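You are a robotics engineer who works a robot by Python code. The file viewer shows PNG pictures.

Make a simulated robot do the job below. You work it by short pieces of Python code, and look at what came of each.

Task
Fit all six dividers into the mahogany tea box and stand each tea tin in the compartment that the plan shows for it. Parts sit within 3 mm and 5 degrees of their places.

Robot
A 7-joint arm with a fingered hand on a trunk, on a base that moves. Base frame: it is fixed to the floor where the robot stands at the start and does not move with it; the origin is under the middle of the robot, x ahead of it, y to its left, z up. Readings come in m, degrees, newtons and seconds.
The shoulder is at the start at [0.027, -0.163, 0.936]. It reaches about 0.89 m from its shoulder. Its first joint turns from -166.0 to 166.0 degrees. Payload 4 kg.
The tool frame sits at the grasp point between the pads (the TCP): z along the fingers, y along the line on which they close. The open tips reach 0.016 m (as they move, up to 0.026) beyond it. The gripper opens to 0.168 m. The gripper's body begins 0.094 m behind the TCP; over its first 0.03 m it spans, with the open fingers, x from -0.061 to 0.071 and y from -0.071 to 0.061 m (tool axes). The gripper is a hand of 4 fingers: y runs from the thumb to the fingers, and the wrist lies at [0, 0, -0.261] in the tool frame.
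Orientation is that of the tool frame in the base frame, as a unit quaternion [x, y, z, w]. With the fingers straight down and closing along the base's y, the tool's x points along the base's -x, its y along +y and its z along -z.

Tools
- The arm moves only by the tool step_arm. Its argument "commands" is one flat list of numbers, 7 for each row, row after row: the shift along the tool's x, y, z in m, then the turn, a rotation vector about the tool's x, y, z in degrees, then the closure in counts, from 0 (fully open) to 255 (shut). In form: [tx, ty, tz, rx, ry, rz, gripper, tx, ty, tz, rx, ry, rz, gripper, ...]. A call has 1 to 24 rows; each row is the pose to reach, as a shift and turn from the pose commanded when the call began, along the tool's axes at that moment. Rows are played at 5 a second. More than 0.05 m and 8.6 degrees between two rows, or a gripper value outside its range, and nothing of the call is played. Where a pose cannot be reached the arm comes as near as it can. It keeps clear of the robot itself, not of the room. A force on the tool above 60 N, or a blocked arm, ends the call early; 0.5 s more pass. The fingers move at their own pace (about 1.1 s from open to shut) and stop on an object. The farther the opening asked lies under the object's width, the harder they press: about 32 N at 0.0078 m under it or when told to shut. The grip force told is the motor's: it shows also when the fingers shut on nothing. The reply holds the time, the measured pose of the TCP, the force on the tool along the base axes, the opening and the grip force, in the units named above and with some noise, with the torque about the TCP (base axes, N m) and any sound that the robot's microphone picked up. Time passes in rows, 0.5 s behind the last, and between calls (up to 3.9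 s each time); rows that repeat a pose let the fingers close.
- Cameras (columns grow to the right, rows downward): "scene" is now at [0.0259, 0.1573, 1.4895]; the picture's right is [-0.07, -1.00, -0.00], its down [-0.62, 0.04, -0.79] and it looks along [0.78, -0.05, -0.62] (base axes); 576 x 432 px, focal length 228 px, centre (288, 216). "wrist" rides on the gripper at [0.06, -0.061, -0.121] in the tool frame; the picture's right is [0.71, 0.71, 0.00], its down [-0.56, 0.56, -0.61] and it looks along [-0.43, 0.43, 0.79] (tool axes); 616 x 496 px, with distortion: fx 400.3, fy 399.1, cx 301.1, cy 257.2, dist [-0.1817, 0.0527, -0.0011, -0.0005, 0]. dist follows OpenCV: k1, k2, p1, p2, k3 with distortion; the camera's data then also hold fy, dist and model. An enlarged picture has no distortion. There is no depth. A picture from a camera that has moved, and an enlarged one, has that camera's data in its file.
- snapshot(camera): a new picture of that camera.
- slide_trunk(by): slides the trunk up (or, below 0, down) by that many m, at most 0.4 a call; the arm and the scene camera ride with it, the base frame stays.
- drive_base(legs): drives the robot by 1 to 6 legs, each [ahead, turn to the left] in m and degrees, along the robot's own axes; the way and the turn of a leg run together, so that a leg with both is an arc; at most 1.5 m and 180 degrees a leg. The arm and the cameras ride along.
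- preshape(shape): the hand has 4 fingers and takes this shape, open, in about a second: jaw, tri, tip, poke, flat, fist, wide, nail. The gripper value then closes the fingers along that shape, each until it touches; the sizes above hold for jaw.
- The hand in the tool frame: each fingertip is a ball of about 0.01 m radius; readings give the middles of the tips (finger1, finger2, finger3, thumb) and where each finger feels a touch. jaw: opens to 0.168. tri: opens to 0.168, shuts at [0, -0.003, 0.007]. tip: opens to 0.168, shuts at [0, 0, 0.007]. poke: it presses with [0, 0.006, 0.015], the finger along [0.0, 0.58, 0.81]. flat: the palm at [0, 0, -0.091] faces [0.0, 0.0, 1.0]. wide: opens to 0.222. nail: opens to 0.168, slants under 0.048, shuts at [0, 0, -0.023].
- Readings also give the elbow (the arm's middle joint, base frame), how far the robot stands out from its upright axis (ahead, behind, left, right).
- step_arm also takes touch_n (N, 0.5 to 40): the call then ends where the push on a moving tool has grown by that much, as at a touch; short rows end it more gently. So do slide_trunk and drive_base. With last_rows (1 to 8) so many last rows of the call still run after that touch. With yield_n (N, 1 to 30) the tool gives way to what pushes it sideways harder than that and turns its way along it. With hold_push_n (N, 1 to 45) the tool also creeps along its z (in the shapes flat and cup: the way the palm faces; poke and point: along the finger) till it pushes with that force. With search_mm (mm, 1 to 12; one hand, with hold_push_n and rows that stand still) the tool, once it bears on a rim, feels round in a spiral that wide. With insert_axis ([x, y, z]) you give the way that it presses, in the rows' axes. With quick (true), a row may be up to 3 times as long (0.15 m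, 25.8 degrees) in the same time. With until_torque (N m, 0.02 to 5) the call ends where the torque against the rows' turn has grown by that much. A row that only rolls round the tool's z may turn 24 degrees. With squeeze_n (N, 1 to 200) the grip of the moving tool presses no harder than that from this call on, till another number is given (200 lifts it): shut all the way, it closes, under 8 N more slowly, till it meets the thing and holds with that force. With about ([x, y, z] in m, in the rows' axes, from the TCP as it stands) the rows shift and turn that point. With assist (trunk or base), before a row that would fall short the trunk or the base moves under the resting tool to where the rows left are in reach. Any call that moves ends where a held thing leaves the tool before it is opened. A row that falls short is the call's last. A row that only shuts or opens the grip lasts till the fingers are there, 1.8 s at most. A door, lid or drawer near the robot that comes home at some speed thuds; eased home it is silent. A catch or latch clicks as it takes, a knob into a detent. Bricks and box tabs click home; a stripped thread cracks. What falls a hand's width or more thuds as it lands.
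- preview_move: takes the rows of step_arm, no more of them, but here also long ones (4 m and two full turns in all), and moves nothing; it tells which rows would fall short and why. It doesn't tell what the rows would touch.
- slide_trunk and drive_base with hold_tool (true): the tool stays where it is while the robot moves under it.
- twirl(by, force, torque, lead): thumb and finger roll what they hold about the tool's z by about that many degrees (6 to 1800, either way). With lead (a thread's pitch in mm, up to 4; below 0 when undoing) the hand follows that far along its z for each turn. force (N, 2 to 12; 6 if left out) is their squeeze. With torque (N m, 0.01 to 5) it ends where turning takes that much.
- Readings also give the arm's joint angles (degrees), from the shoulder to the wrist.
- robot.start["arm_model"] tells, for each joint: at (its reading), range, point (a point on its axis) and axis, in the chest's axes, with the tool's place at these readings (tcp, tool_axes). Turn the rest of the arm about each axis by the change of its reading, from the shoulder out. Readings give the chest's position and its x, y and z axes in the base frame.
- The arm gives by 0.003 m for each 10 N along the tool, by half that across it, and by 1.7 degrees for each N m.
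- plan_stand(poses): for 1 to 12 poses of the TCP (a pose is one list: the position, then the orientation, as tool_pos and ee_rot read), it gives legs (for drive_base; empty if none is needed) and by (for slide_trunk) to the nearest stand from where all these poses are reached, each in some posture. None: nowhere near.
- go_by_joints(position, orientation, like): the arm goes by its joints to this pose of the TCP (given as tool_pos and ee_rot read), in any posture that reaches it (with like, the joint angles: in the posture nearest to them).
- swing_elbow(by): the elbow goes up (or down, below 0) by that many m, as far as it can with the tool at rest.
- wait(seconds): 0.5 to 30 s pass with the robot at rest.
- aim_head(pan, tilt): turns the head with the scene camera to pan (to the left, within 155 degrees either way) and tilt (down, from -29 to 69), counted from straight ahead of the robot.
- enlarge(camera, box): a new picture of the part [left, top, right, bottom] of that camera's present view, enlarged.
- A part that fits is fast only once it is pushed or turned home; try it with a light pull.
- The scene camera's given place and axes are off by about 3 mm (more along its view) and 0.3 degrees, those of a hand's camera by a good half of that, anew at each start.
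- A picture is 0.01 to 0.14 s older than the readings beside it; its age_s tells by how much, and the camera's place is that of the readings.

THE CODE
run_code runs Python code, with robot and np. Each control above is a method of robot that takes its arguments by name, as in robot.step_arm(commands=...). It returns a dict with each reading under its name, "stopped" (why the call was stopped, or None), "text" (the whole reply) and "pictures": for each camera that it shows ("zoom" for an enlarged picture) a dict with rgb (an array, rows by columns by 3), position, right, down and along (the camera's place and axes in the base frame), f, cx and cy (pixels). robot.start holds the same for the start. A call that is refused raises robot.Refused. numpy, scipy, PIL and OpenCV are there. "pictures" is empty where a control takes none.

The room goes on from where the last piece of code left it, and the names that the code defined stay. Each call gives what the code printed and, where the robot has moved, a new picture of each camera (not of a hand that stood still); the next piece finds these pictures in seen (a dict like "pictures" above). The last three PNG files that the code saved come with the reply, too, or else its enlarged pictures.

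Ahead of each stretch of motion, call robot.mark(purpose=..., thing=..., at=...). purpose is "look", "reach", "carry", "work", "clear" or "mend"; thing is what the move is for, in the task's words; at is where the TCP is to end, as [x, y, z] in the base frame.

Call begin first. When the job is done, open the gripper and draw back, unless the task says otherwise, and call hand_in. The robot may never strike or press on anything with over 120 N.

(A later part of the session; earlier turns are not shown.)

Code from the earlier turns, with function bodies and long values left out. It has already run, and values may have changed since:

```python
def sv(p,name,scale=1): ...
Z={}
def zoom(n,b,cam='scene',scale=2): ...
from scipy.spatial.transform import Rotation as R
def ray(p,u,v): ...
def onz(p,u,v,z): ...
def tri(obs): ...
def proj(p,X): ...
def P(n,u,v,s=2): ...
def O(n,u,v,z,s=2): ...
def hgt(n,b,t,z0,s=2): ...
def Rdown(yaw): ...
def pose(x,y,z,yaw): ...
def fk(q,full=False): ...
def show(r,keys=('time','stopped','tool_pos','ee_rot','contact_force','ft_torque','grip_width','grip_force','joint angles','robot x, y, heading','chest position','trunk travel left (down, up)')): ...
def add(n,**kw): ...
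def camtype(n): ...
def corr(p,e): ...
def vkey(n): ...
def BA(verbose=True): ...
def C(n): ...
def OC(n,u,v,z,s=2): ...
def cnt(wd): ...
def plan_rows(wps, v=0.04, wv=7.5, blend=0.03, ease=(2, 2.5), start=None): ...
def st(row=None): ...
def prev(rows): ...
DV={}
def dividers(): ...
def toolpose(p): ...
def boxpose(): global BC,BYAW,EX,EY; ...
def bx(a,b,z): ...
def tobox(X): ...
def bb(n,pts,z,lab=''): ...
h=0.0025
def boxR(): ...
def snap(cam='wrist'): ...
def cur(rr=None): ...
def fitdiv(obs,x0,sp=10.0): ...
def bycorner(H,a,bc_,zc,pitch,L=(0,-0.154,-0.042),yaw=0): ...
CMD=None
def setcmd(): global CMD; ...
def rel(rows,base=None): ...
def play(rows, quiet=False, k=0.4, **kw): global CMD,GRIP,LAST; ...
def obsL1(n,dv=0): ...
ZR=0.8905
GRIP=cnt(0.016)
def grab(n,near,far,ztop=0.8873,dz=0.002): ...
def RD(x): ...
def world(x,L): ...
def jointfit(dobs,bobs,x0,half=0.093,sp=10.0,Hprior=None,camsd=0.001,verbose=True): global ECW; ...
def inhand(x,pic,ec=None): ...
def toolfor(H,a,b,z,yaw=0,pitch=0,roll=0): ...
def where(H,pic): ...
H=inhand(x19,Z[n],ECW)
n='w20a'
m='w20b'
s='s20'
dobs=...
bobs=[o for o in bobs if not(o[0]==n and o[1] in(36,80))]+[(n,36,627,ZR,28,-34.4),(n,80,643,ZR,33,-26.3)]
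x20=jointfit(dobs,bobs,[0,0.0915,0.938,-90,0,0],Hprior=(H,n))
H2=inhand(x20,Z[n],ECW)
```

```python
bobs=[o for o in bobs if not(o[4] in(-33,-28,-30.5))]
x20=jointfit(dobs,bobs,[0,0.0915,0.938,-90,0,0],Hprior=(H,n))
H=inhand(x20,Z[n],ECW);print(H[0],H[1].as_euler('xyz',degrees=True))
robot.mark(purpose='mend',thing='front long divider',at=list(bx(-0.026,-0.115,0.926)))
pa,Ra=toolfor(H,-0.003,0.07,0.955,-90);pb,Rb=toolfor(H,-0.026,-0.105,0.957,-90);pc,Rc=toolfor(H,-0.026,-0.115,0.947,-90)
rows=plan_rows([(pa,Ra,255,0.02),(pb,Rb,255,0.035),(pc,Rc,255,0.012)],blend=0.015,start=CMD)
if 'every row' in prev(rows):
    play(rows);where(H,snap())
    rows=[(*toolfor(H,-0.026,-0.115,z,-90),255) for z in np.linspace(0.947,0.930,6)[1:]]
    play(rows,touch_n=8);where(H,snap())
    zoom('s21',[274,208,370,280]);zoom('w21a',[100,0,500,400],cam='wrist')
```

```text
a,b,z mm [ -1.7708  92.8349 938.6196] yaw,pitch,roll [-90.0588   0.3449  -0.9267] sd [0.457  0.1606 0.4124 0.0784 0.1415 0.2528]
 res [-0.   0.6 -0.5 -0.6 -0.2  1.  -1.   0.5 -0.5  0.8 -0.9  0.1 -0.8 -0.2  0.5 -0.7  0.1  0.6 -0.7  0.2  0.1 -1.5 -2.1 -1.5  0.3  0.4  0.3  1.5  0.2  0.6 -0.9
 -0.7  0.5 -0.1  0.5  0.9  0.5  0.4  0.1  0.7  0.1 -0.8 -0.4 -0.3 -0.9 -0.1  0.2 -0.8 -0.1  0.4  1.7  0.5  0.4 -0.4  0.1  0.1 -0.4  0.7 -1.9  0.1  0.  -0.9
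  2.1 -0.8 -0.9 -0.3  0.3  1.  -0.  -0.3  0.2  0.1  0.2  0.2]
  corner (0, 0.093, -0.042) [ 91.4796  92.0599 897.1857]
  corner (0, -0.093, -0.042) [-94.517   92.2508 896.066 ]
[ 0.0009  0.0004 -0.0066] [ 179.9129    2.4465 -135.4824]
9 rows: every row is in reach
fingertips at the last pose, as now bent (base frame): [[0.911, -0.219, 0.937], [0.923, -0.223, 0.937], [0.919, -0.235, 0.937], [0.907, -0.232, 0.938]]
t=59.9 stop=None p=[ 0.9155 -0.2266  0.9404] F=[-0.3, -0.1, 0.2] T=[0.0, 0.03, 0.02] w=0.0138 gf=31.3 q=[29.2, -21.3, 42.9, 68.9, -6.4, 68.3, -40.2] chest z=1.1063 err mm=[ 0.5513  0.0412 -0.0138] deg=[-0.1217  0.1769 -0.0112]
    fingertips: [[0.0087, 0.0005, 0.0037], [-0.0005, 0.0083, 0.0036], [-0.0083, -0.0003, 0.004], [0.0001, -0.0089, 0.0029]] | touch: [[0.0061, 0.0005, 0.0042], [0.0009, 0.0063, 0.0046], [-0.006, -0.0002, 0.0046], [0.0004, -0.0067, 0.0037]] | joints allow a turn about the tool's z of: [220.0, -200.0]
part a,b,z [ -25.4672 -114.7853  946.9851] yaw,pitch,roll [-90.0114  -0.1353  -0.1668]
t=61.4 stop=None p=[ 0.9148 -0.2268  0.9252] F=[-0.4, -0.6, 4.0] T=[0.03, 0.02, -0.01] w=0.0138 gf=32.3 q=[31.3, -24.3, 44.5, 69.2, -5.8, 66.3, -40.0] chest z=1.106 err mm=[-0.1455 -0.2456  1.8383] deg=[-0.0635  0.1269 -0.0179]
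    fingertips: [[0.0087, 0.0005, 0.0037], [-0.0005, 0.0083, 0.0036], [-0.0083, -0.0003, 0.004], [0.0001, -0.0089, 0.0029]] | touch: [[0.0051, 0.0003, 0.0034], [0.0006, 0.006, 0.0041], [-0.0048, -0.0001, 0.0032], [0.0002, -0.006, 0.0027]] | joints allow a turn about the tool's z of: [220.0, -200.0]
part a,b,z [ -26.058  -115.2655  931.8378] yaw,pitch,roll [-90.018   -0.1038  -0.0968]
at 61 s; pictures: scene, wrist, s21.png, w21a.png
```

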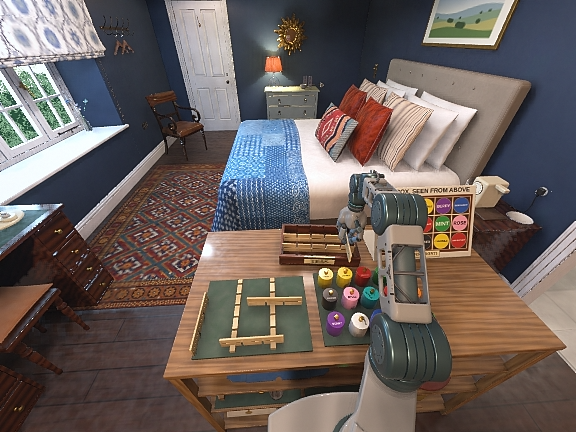

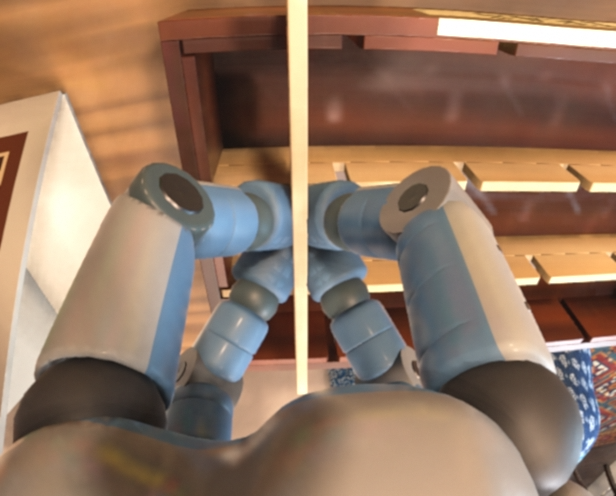

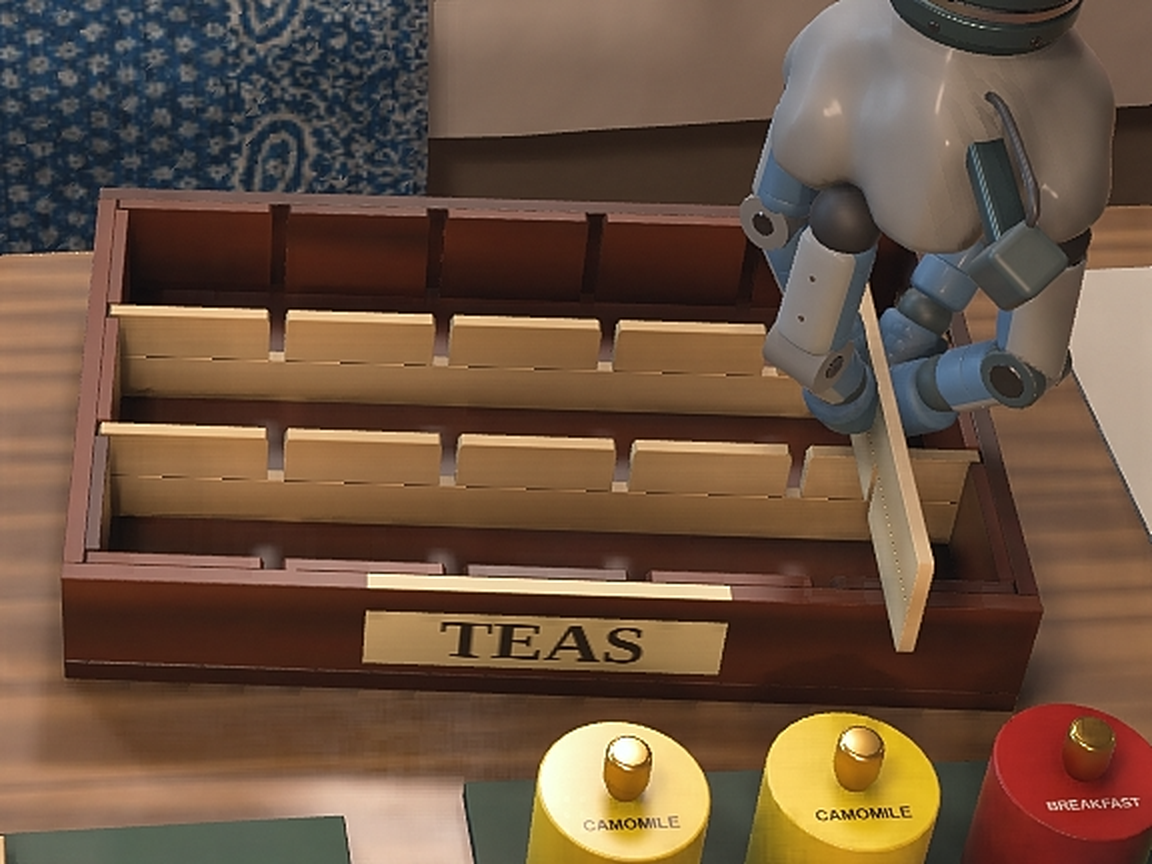

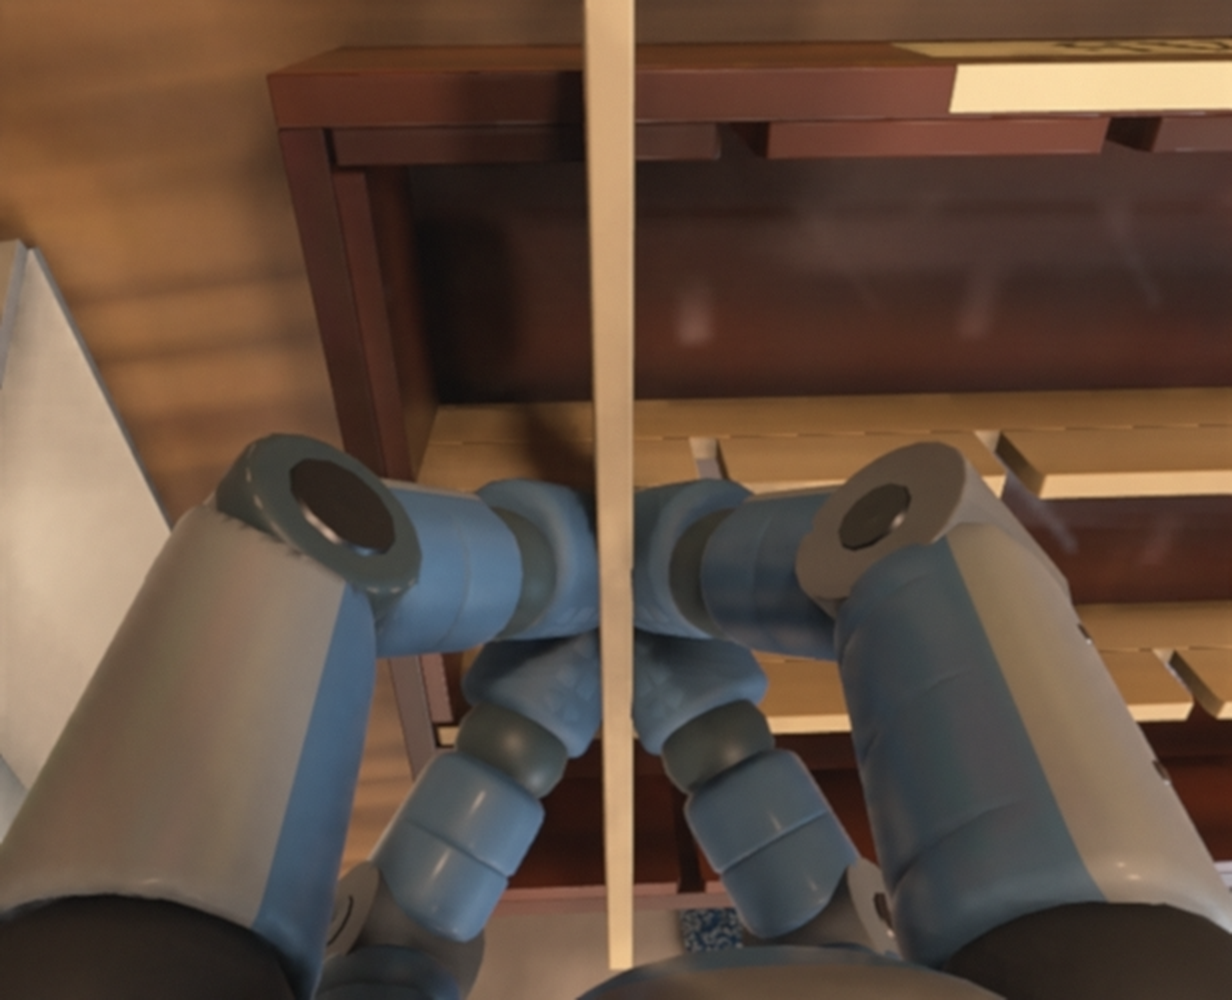

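```python
s='s21';n='w21a'
bb(s,[(101,428),(265,433),(287,434),(439,439),(459,439),(612,443),(634,445),(786,449),(808,450),(977,455)],ZR,'L1')
bb(s,[(113,310),(267,315),(288,315),(432,319),(452,320),(597,325),(618,326),(764,330)],ZR,'L2')
bb(n,[(268,76),(325,128),(716,124),(769,123),(718,159),(769,158),(1107,119),(1158,118),(951,113),(956,65),(1040,498),(1186,720),(1220,718),(678,893),(705,893),(436,735)],ZR)
dobs=[(n,(h,0.0925,0),609,968),(n,(-h,0.0925,0),632,968),(n,(h,None,0),585,2),(n,(-h,None,0),635,2),(n,(h,None,0),596,450),(n,(-h,None,0),634,450),
(s,(0,-0.0925,0),926,557),(s,(0,-0.092,-0.042),905,650),(s,(0,None,0),870,305),(s,(-h,None,-0.042),870,525)]
bobs=[(n,268,76,ZR,-101,-162),(n,325,128,ZR,-94,-155),(n,716,124,ZR,-94,-95.55),(n,769,123,ZR,-94,-87.45),(n,1107,119,ZR,-94,-34.55),(n,1158,118,ZR,-94,-26.45),(n,956,65,ZR,-101,None),(n,678,893,ZR,94,-95.55),(n,705,893,ZR,94,-87.45),(n,600,911,ZR,101,None),
(s,101,187,ZR,101,162),(s,62,577,ZR,-101,162),(s,1043,611,ZR,-101,-162),(s,1016,594,ZR,-94,-155),(s,368,575,ZR,-94.5,60),(s,731,587,ZR,-94.5,-60),(s,586,214,ZR,94,-26.45),(s,608,215,ZR,94,-34.55)]
x21=jointfit(dobs,bobs,[-0.026,-0.115,0.932,-90,0,0],Hprior=(H,n))
H2=inhand(x21,Z[n],ECW);print(H2[0],H2[1].as_euler('xyz',degrees=True),'before',H[0],ECW)
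```

```text
L1 s21 (-30.9,153.2) (-30.8,95.2) (-31.0,87.5) (-31.1,34.1) (-30.8,27.0) (-30.3,-26.5) (-31.0,-34.2) (-30.6,-87.1) (-30.7,-94.7) (-30.6,-153.3)
L2 s21 (30.6,152.8) (30.4,95.7) (30.8,87.9) (31.0,34.7) (30.7,27.4) (30.4,-25.9) (30.2,-33.6) (30.4,-87.0)
 w21a (-98.7,-163.8) (-92.1,-157.0) (-91.9,-97.9) (-91.9,-89.8) (-87.1,-97.3) (-87.1,-89.3) (-91.8,-37.3) (-91.8,-29.2) (-92.9,-61.9) (-99.0,-62.5) (-26.3,-29.1) (35.5,24.4) (35.2,32.8) (94.7,-97.4) (95.2,-89.8) (32.0,-156.5)
a,b,z mm [ -28.0477 -113.243   933.4076] yaw,pitch,roll [-89.976   -0.4733   0.0583] sd [0.4172 0.1504 0.39   0.0765 0.1885 0.3285]
 res [ 0.2  0.6 -0.6 -0.6 -0.6  0.3 -0.6  0.7  0.7  2.4 -0.2 -1.3 -1.9  0.6  0.4 -0.2 -0.7 -0.6  0.3 -0.4  0.2 -0.1  0.7  0.1  0.6  0.1 -0.6 -0.3  1.2  1.6 -0.6
 -1.3  1.5  0.4  0.4 -0.6  0.3  0.5  0.3  1.4 -1.5 -0.4 -1.1 -1.  -0.1  0.4 -0.5 -0.3 -0.3  0.3 -0.8  0.4  0.9 -0.2 -0.   0.1  2.1 -1.1 -2.2  0.2 -0.1  0.3
 -0.1 -0.3  0.  -0.  -0.1 -0.6]
  corner (0, 0.093, -0.042) [  64.6022 -113.1614  890.6409]
  corner (0, -0.093, -0.042) [-121.3914 -113.2394  892.1772]
[ 0.0007  0.0006 -0.007 ] [ 179.5679    2.307  -135.5586] before [ 0.0009  0.0004 -0.0066] [ 0.0021 -0.0011 -0.0022  0.0005 -0.0002  0.0007]
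at 61 s; pictures: none, as the robot has not moved
```

```python
x21c=x21.copy();x21c[4]=-0.2;x21c[2]=0.9330
Hr=inhand(x21c,Z[n]);Htrue=H2
robot.mark(purpose='carry',thing='short divider',at=list(bx(0,-0.0915,0.884)))
p0,R0=cur();CMD=(p0+[0,0,-0.001],R0)
rows=[(*toolfor(Hr,a_,b_,z,-90),255) for a_,b_,z in [(-0.028,-0.1132,0.936),(-0.024,-0.110,0.9385),(-0.014,-0.102,0.939),(-0.004,-0.0945,0.938),(0,-0.0915,0.936),(0,-0.0915,0.936)]]
play(rows);where(Hr,snap())
zoom('s22',[314,212,366,272]);zoom('w22a',[100,0,500,400],cam='wrist')
```

```text
t=63.0 stop=None p=[ 0.9479 -0.2153  0.9276] F=[-0.4, -0.1, -0.5] T=[0.03, -0.01, -0.01] w=0.0138 gf=32.3 q=[26.4, -20.1, 50.1, 58.8, -7.2, 70.7, -37.8] chest z=1.1059 err mm=[-0.0358 -1.3512 -0.7074] deg=[-0.0145 -0.2073 -0.1648]
    fingertips: [[0.0087, 0.0005, 0.0037], [-0.0005, 0.0083, 0.0036], [-0.0083, -0.0003, 0.004], [0.0004, -0.0094, 0.0031]] | touch: [[0.0048, -0.0002, 0.0037], [-0.0003, 0.0057, 0.004], [-0.0059, 0.0001, 0.0035], [-0.0001, -0.0058, 0.0029]] | joints allow a turn about the tool's z of: [220.0, -190.0]
part a,b,z [  0.3281 -92.8055 935.2864] yaw,pitch,roll [-90.1649   0.2029   0.045 ]
at 63 s; pictures: scene, wrist, s22.png, w22a.png
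```

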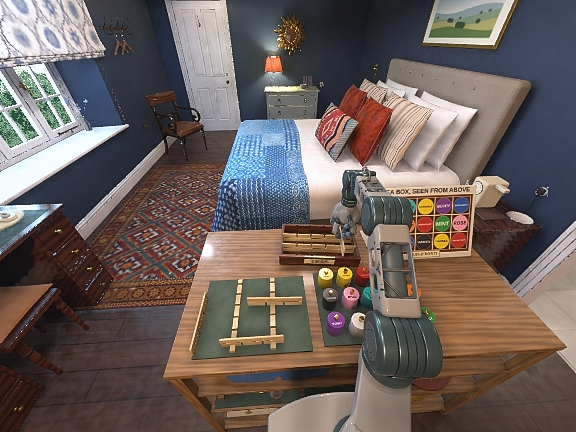

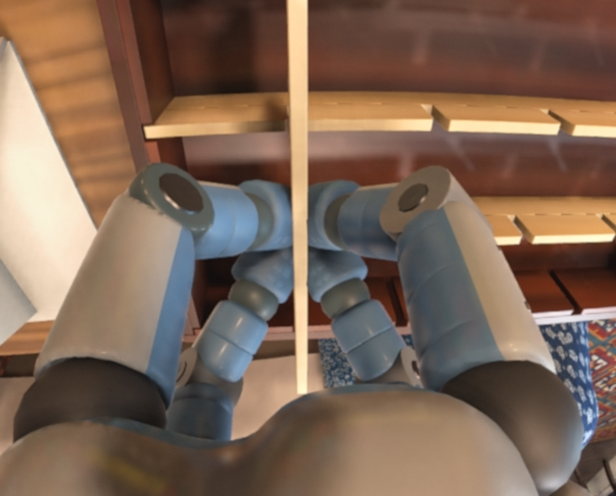

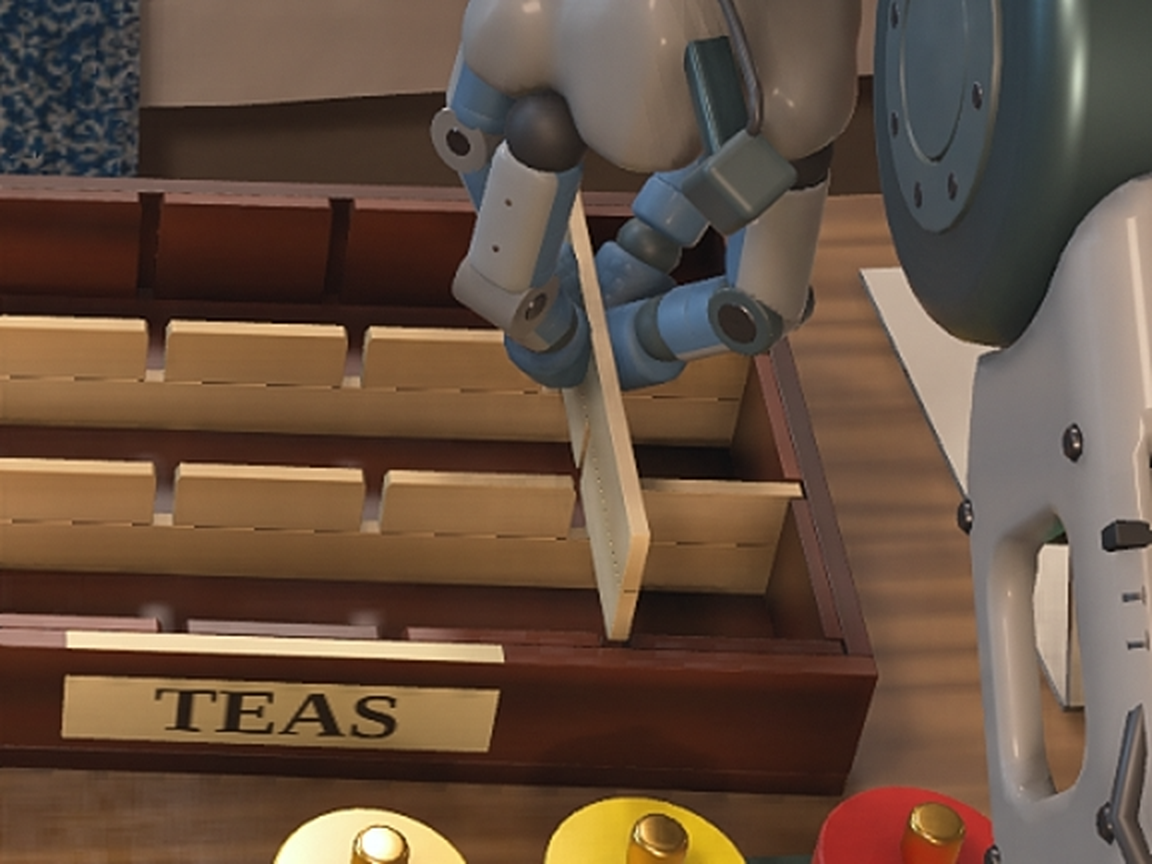

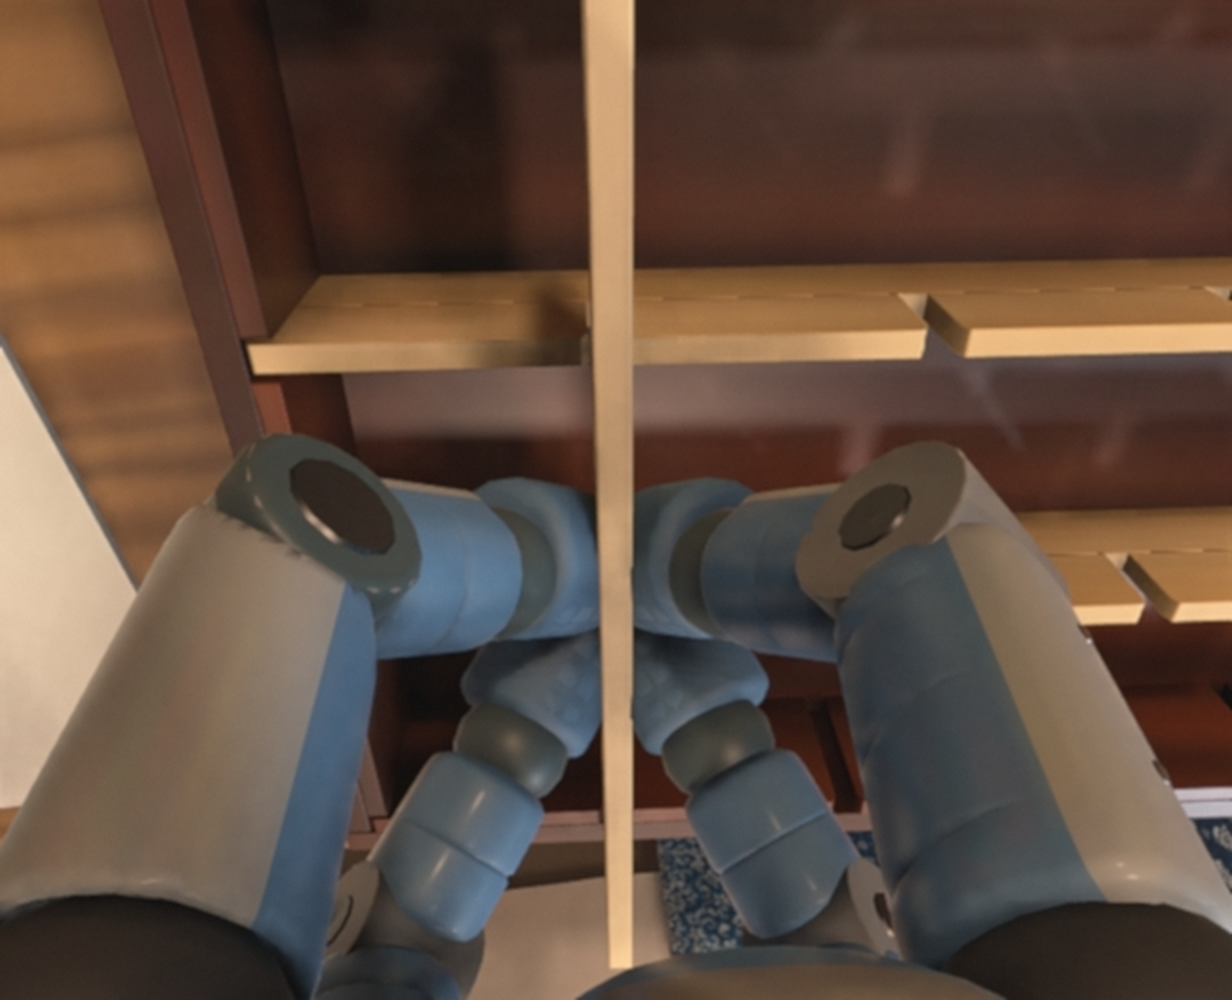

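```python
s='s22';n='w22a'
dobs=[(n,(h,0.0925,0),609,967),(n,(-h,0.0925,0),632,967),(n,(h,None,0),585,2),(n,(-h,None,0),635,2),(n,(h,None,0),596,450),(n,(-h,None,0),634,450),
(s,(0,-0.0925,0),640,533),(s,(0,-0.092,-0.042),617,639),(s,(0,-0.093,-0.021),629,592),(s,(0,None,0),578,215)]
bobs=[(n,102,0,ZR,None,-162),(n,232,450,ZR,None,-162),(n,243,341,ZR,-34.5,-155),(n,581,339,ZR,-33,-95.2),(n,582,365,ZR,-28,-95.2),(n,922,358,ZR,-28,-34.3),(n,966,357,ZR,-28,-26.3),(n,970,329,ZR,-33,-26.3),(n,1138,623,ZR,33,26.9),(n,1172,622,ZR,33,34.8),(n,598,824,ZR,94,-95.55),(n,560,842,ZR,101,None),(n,346,850,ZR,101,None),(n,835,812,ZR,89.3,-34.55),
(s,877,675,ZR,-101,-162),(s,845,654,ZR,-94,-155),(s,67,631,ZR,-94.5,60),(s,503,646,ZR,-94.5,-60),(s,329,198,ZR,94,-26.45),(s,355,199,ZR,94,-34.55),(s,139,192,ZR,94,34.55),(s,165,193,ZR,94,26.45),(s,600,644,ZR,-94,-87.45),(s,631,645,ZR,-94,-95.55)]
x22=jointfit(dobs,bobs,[0,-0.0915,0.936,-90,0,0],Hprior=(Htrue,n));print(ECW)
```

```text
a,b,z mm [ -0.77   -91.5699 934.4775] yaw,pitch,roll [-90.0345   0.0027  -0.2142] sd [0.4458 0.1517 0.3886 0.0863 0.1437 0.3369]
 res [ 0.2  0.6 -0.5 -0.6 -0.4  0.7 -0.5  0.9 -0.3  0.5 -0.  -0.3 -0.4 -2.1 -1.8  1.1 -0.   2.5  1.4  0.1 -2.9 -1.3 -2.8 -0.9 -0.3 -0.9 -0.1 -1.  -1.8  0.9  0.3
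  1.  -0.2  0.  -0.8 -1.5 -0.9 13.   5.2 -0.2  1.2  0.3  1.7 -1.1 -0.1 -1.3 -0.7 -0.   0.4 -0.3 -0.   0.5  0.5  0.3 -0.   1.6  0.4  1.6 -0.4  1.1 -1.2  0.3
 -0.5 -0.4 -0.1  0.  -0.2  3.7 -1.5 -1.5  1.9 -1.4 -1.9 -0.2 -0.3  0.1 -0.1 -0.  -0.1]
  corner (0, 0.093, -0.042) [ 92.2318 -91.783  892.4821]
  corner (0, -0.093, -0.042) [-93.7682 -91.6709 892.4734]
[ 0.0037 -0.0015 -0.0015  0.0037 -0.0028 -0.0039]
at 63 s; pictures: none, as the robot has not moved
```

```python
xx=np.array([-0.0004,-0.0918,0.9348,-90.05,0.05,-0.1]);Hr=inhand(xx,Z[n]);setcmd()
def down(Hr,b_,z0,touch=3,zend=0.8885,a_=0.0):
    zs=np.linspace(z0,zend,max(2,int(np.ceil((z0-zend)/0.0048))+1))[1:]
    play([(*toolfor(Hr,a_,b_,z,-90),255) for z in zs],touch_n=touch);return where(Hr,snap())
y=down(Hr,-0.0915,0.9348)
zoom('s23',[314,212,366,272]);zoom('w23a',[100,0,500,400],cam='wrist')
```

```text
t=64.3 stop=stopped in row 4: the force on the tool changed by as much as was asked; the commanded pose now lies on the row's line, as far along as the tool got p=[ 0.9475 -0.2156  0.9189] F=[-1.0, 0.0, 0.3] T=[-0.05, -0.03, -0.02] w=0.0134 gf=32.1 q=[26.4, -20.3, 50.6, 59.5, -6.7, 69.4, -38.1] chest z=1.1059 err mm=[-0.8111 -0.4753 37.6133] deg=[-0.0654 -0.0335  0.0325]
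    fingertips: [[0.0087, 0.0005, 0.0037], [-0.0005, 0.0083, 0.0036], [-0.0083, -0.0003, 0.004], [0.0004, -0.0094, 0.0031]] | touch: [[0.0041, 0.0, 0.0037], [0.0006, 0.006, 0.0042], [-0.0061, -0.0003, 0.0039], [0.0009, -0.0066, 0.0043]] | joints allow a turn about the tool's z of: [220.0, -190.0] | stopped in row 4: the force on the tool changed by as much as was asked; the commanded pose now lies on the row's line, as far along as the tool got
part a,b,z [ -0.6521 -92.1803 926.1072] yaw,pitch,roll [-89.9674   0.0506  -0.0532]
at 64 s; pictures: scene, wrist, s23.png, w23a.png
```

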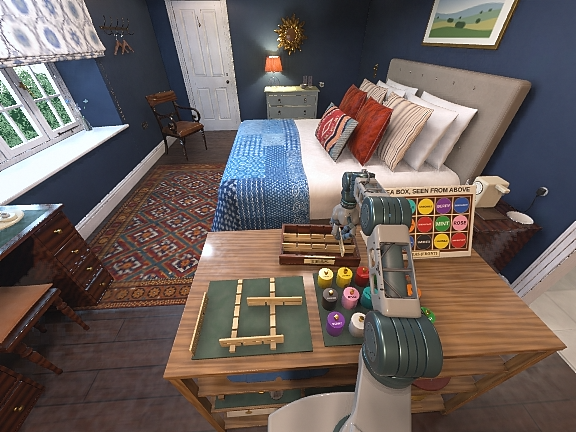

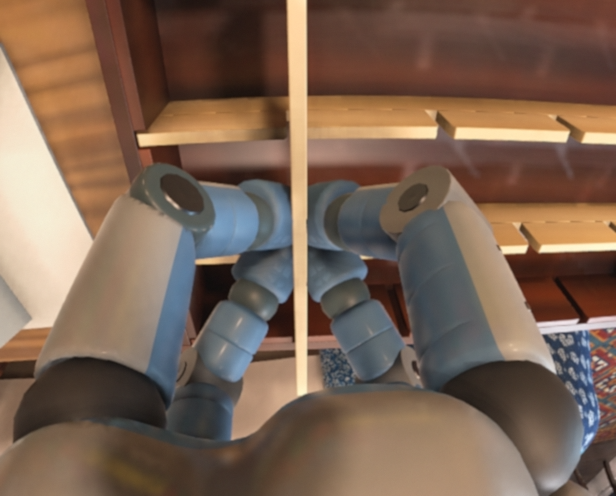

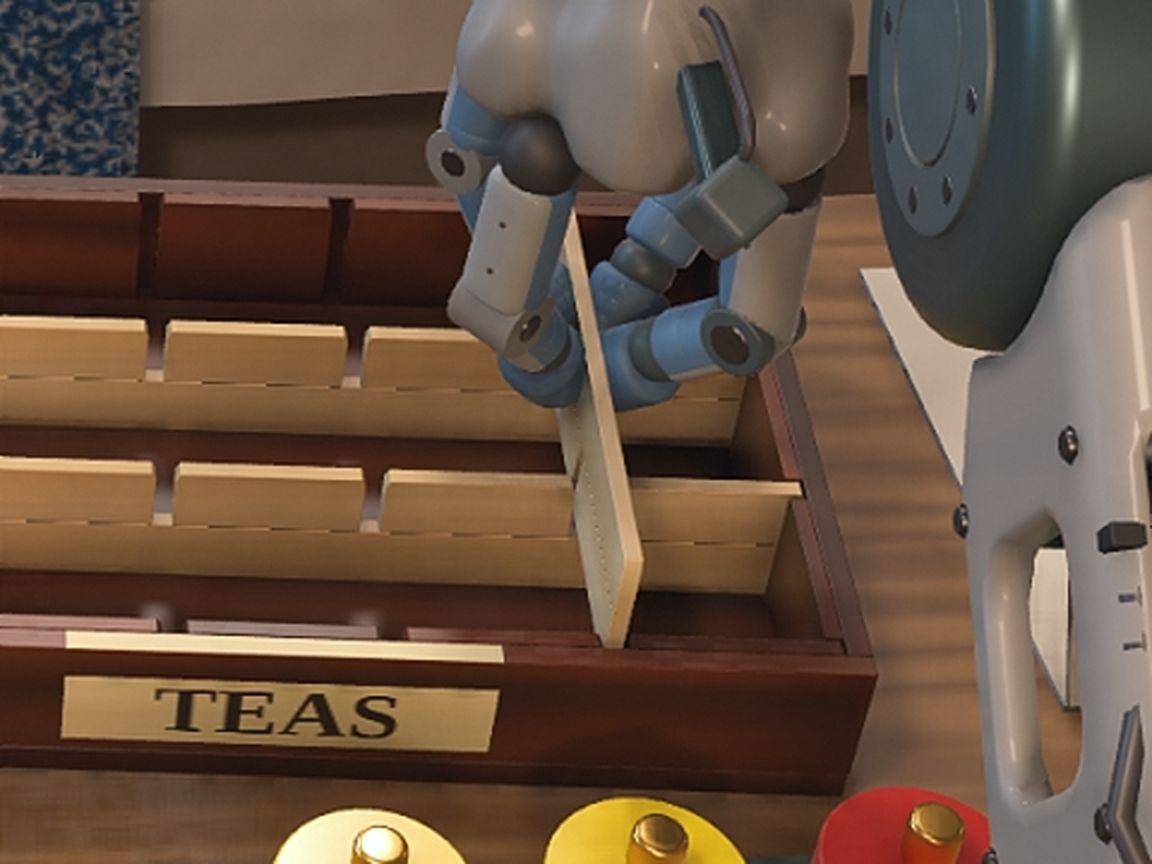

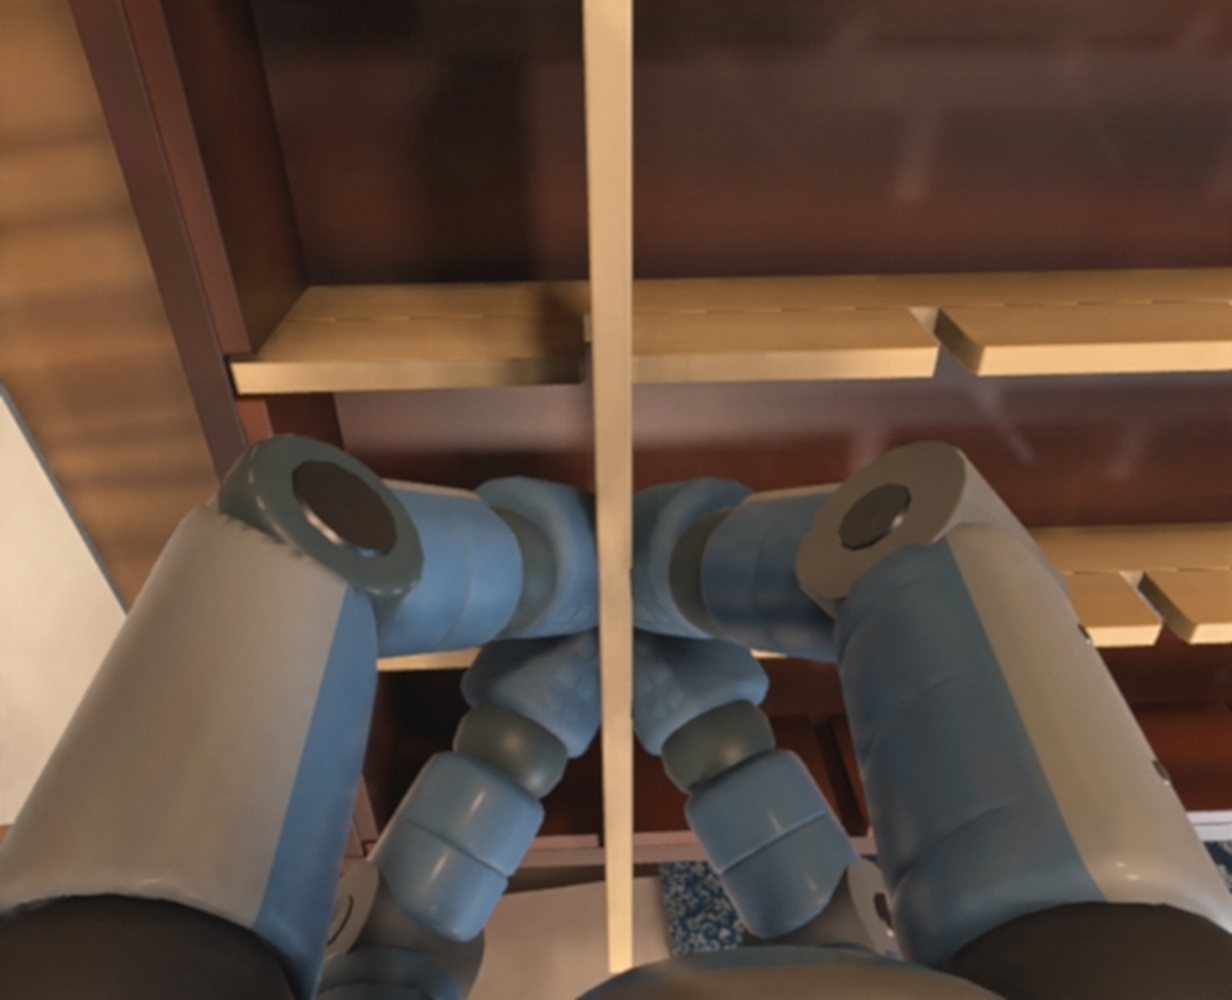

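```python
setcmd()
y=down(Hr,-0.0920,0.926,touch=9,a_=-0.0008,zend=0.8875)
zoom('s24',[314,212,366,272]);zoom('w24a',[100,0,500,400],cam='wrist')
```

```text
t=66.4 stop=None p=[ 0.9484 -0.2143  0.8838] F=[-2.3, -0.4, 4.5] T=[-0.09, 0.0, -0.01] w=0.0134 gf=31.3 q=[26.8, -21.0, 53.6, 61.5, -5.2, 64.3, -39.2] chest z=1.106 err mm=[0.9307 1.0414 3.5218] deg=[-0.1919 -0.2123 -0.0841]
    fingertips: [[0.0087, 0.0005, 0.0037], [-0.0005, 0.0083, 0.0036], [-0.0083, -0.0003, 0.004], [0.0004, -0.0094, 0.0031]] | touch: [[0.0046, 0.0, 0.0038], [-0.0001, 0.0062, 0.0039], [-0.0057, 0.0002, 0.0037], [0.0017, -0.0056, 0.0051]] | joints allow a turn about the tool's z of: [220.0, -190.0]
part a,b,z [ -0.2291 -90.7177 890.9999] yaw,pitch,roll [-90.0839   0.258   -0.1238]
at 66 s; pictures: scene, wrist, s24.png, w24a.png
```

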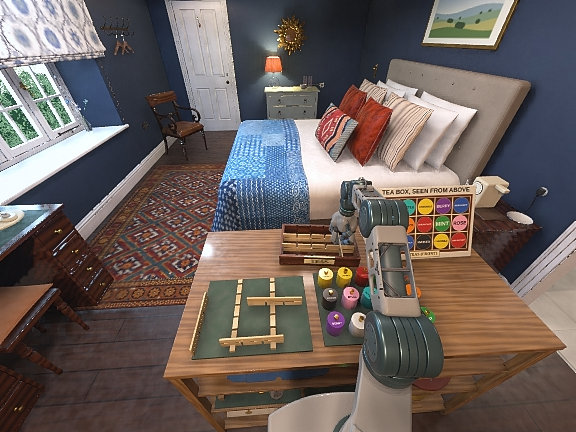

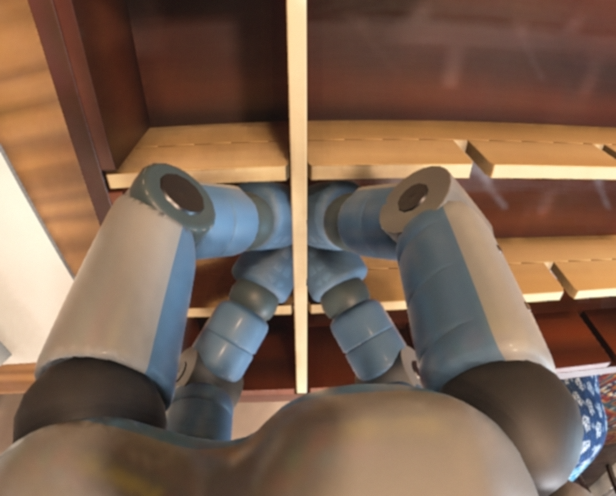

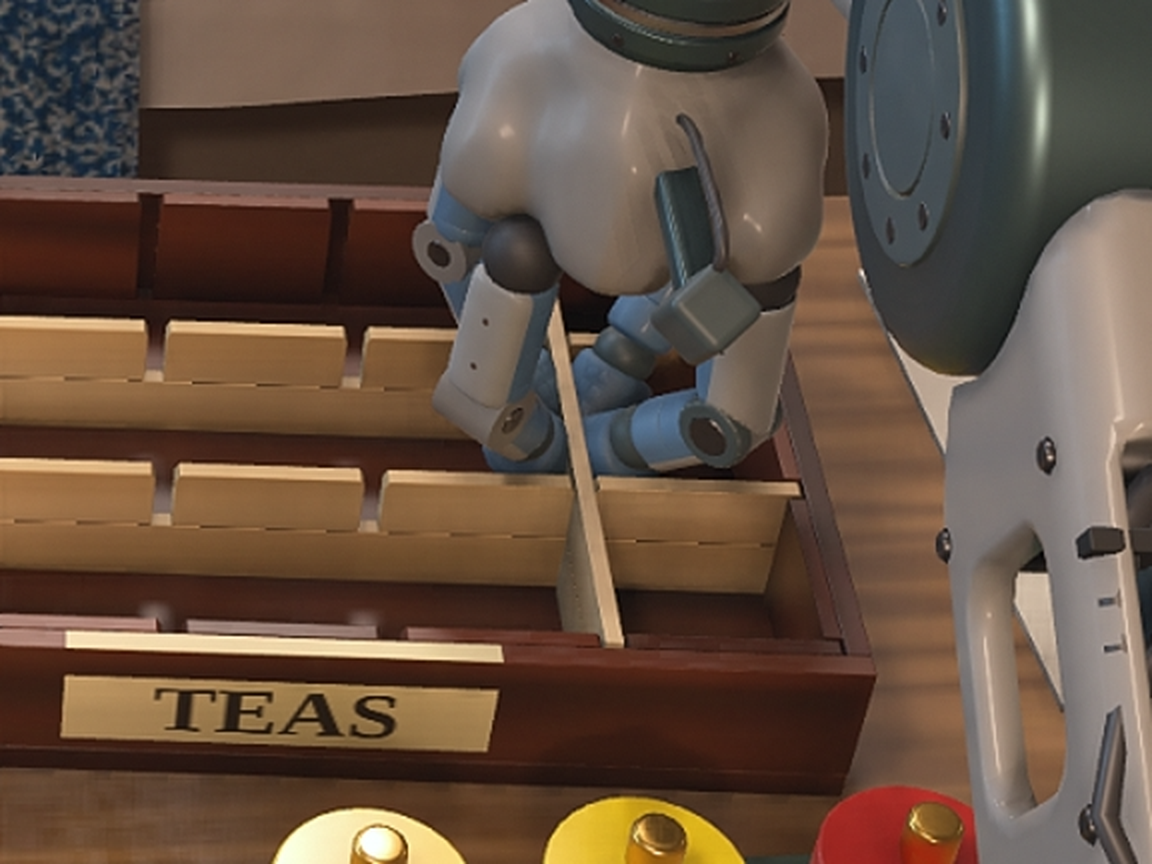

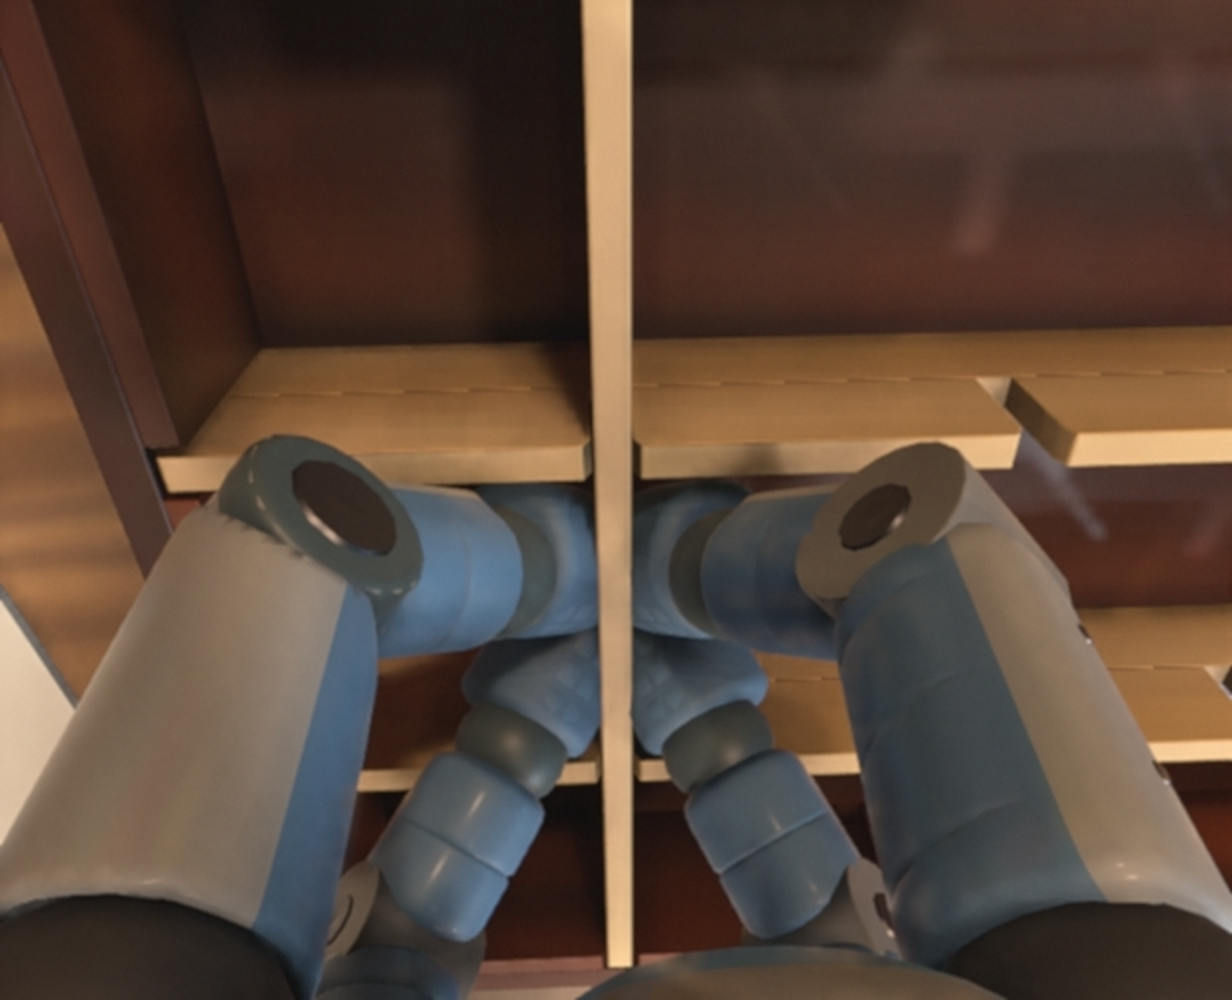

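```python
def release_to(name,hov,Rn,wopen=0.02,wnext=0.022,thing='short divider',via=None):
    global CMD,GRIP
    p0,R0=cur();CMD=(p0+[0,0,-0.001],R0)
    robot.mark(purpose='clear',thing=thing,at=list(p0+[0,0,0.04]))
    go=cnt(wopen);GRIP=go
    rows=[(CMD[0],R0,go),(CMD[0],R0,go)]
    wps=[(p0+[0,0,0.028],R0,go,0.018)]+(via or [])+[(hov+[0,0,0.03],Rn,cnt(wnext)),(hov,Rn,cnt(wnext),0.022)]
    wps.insert(1,(p0+[0,0,0.05]+0.15*(np.r_[hov[:2],0]-np.r_[p0[:2],0]),R.from_rotvec(0.12*(Rn*R0.inv()).as_rotvec())*R0,go))
    rest=plan_rows(wps,start=CMD,v=0.045,wv=8.3,blend=0.015)
    rows+=rest+[rest[-1]]
    t=robot.preview_move(commands=rel(rows))['text']
    if 'every row' not in t: print(t);return False
    play(rows[:6],k=0)
    robot.mark(purpose='reach',thing=name,at=list(hov-[0,0,0.03]))
    play(rows[6:]);return True
c,a=DV['S2']
release_to('short divider',np.r_[c[:2]+[-0.001,0.0005],0.916],Rdown(a+135.3))
zoom('w25a',[170,0,430,400],cam='wrist');zoom('s25',[270,208,366,280])
```

```text
t=69.3 stop=None p=[ 0.9108 -0.1546  0.932 ] F=[0.6, -0.9, 0.1] T=[0.06, 0.02, 0.03] w=0.0196 gf=0.1 q=[29.8, -30.9, 38.5, 78.0, -4.6, 63.2, -47.5] chest z=1.1064 err mm=[-0.6665  0.1914 -1.6564] deg=[0.1202 0.2561 0.1372]
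    fingertips: [[0.0138, 0.0007, 0.0053], [0.0004, 0.015, 0.0054], [-0.0145, -0.0001, 0.0037], [0.0001, -0.0145, 0.0047]] | joints allow a turn about the tool's z of: [230.0, -130.0]
t=72.2 stop=None p=[0.7429 0.1155 0.9167] F=[-0.2, 0.0, 0.5] T=[-0.03, 0.0, 0.01] w=0.0212 gf=0.1 q=[24.3, -68.7, 17.5, 115.0, -1.1, 47.9, -87.6] chest z=1.1064 err mm=[-1.7999  1.1273  0.6684] deg=[0.5966 0.666  0.1566]
    fingertips: [[0.0198, 0.0, 0.0051], [-0.0004, 0.0197, 0.0062], [-0.0201, -0.0002, 0.0054], [-0.0002, -0.0202, 0.0072]] | joints allow a turn about the tool's z of: [270.0, -80.0]
at 72 s; pictures: scene, wrist, w25a.png, s25.png
```

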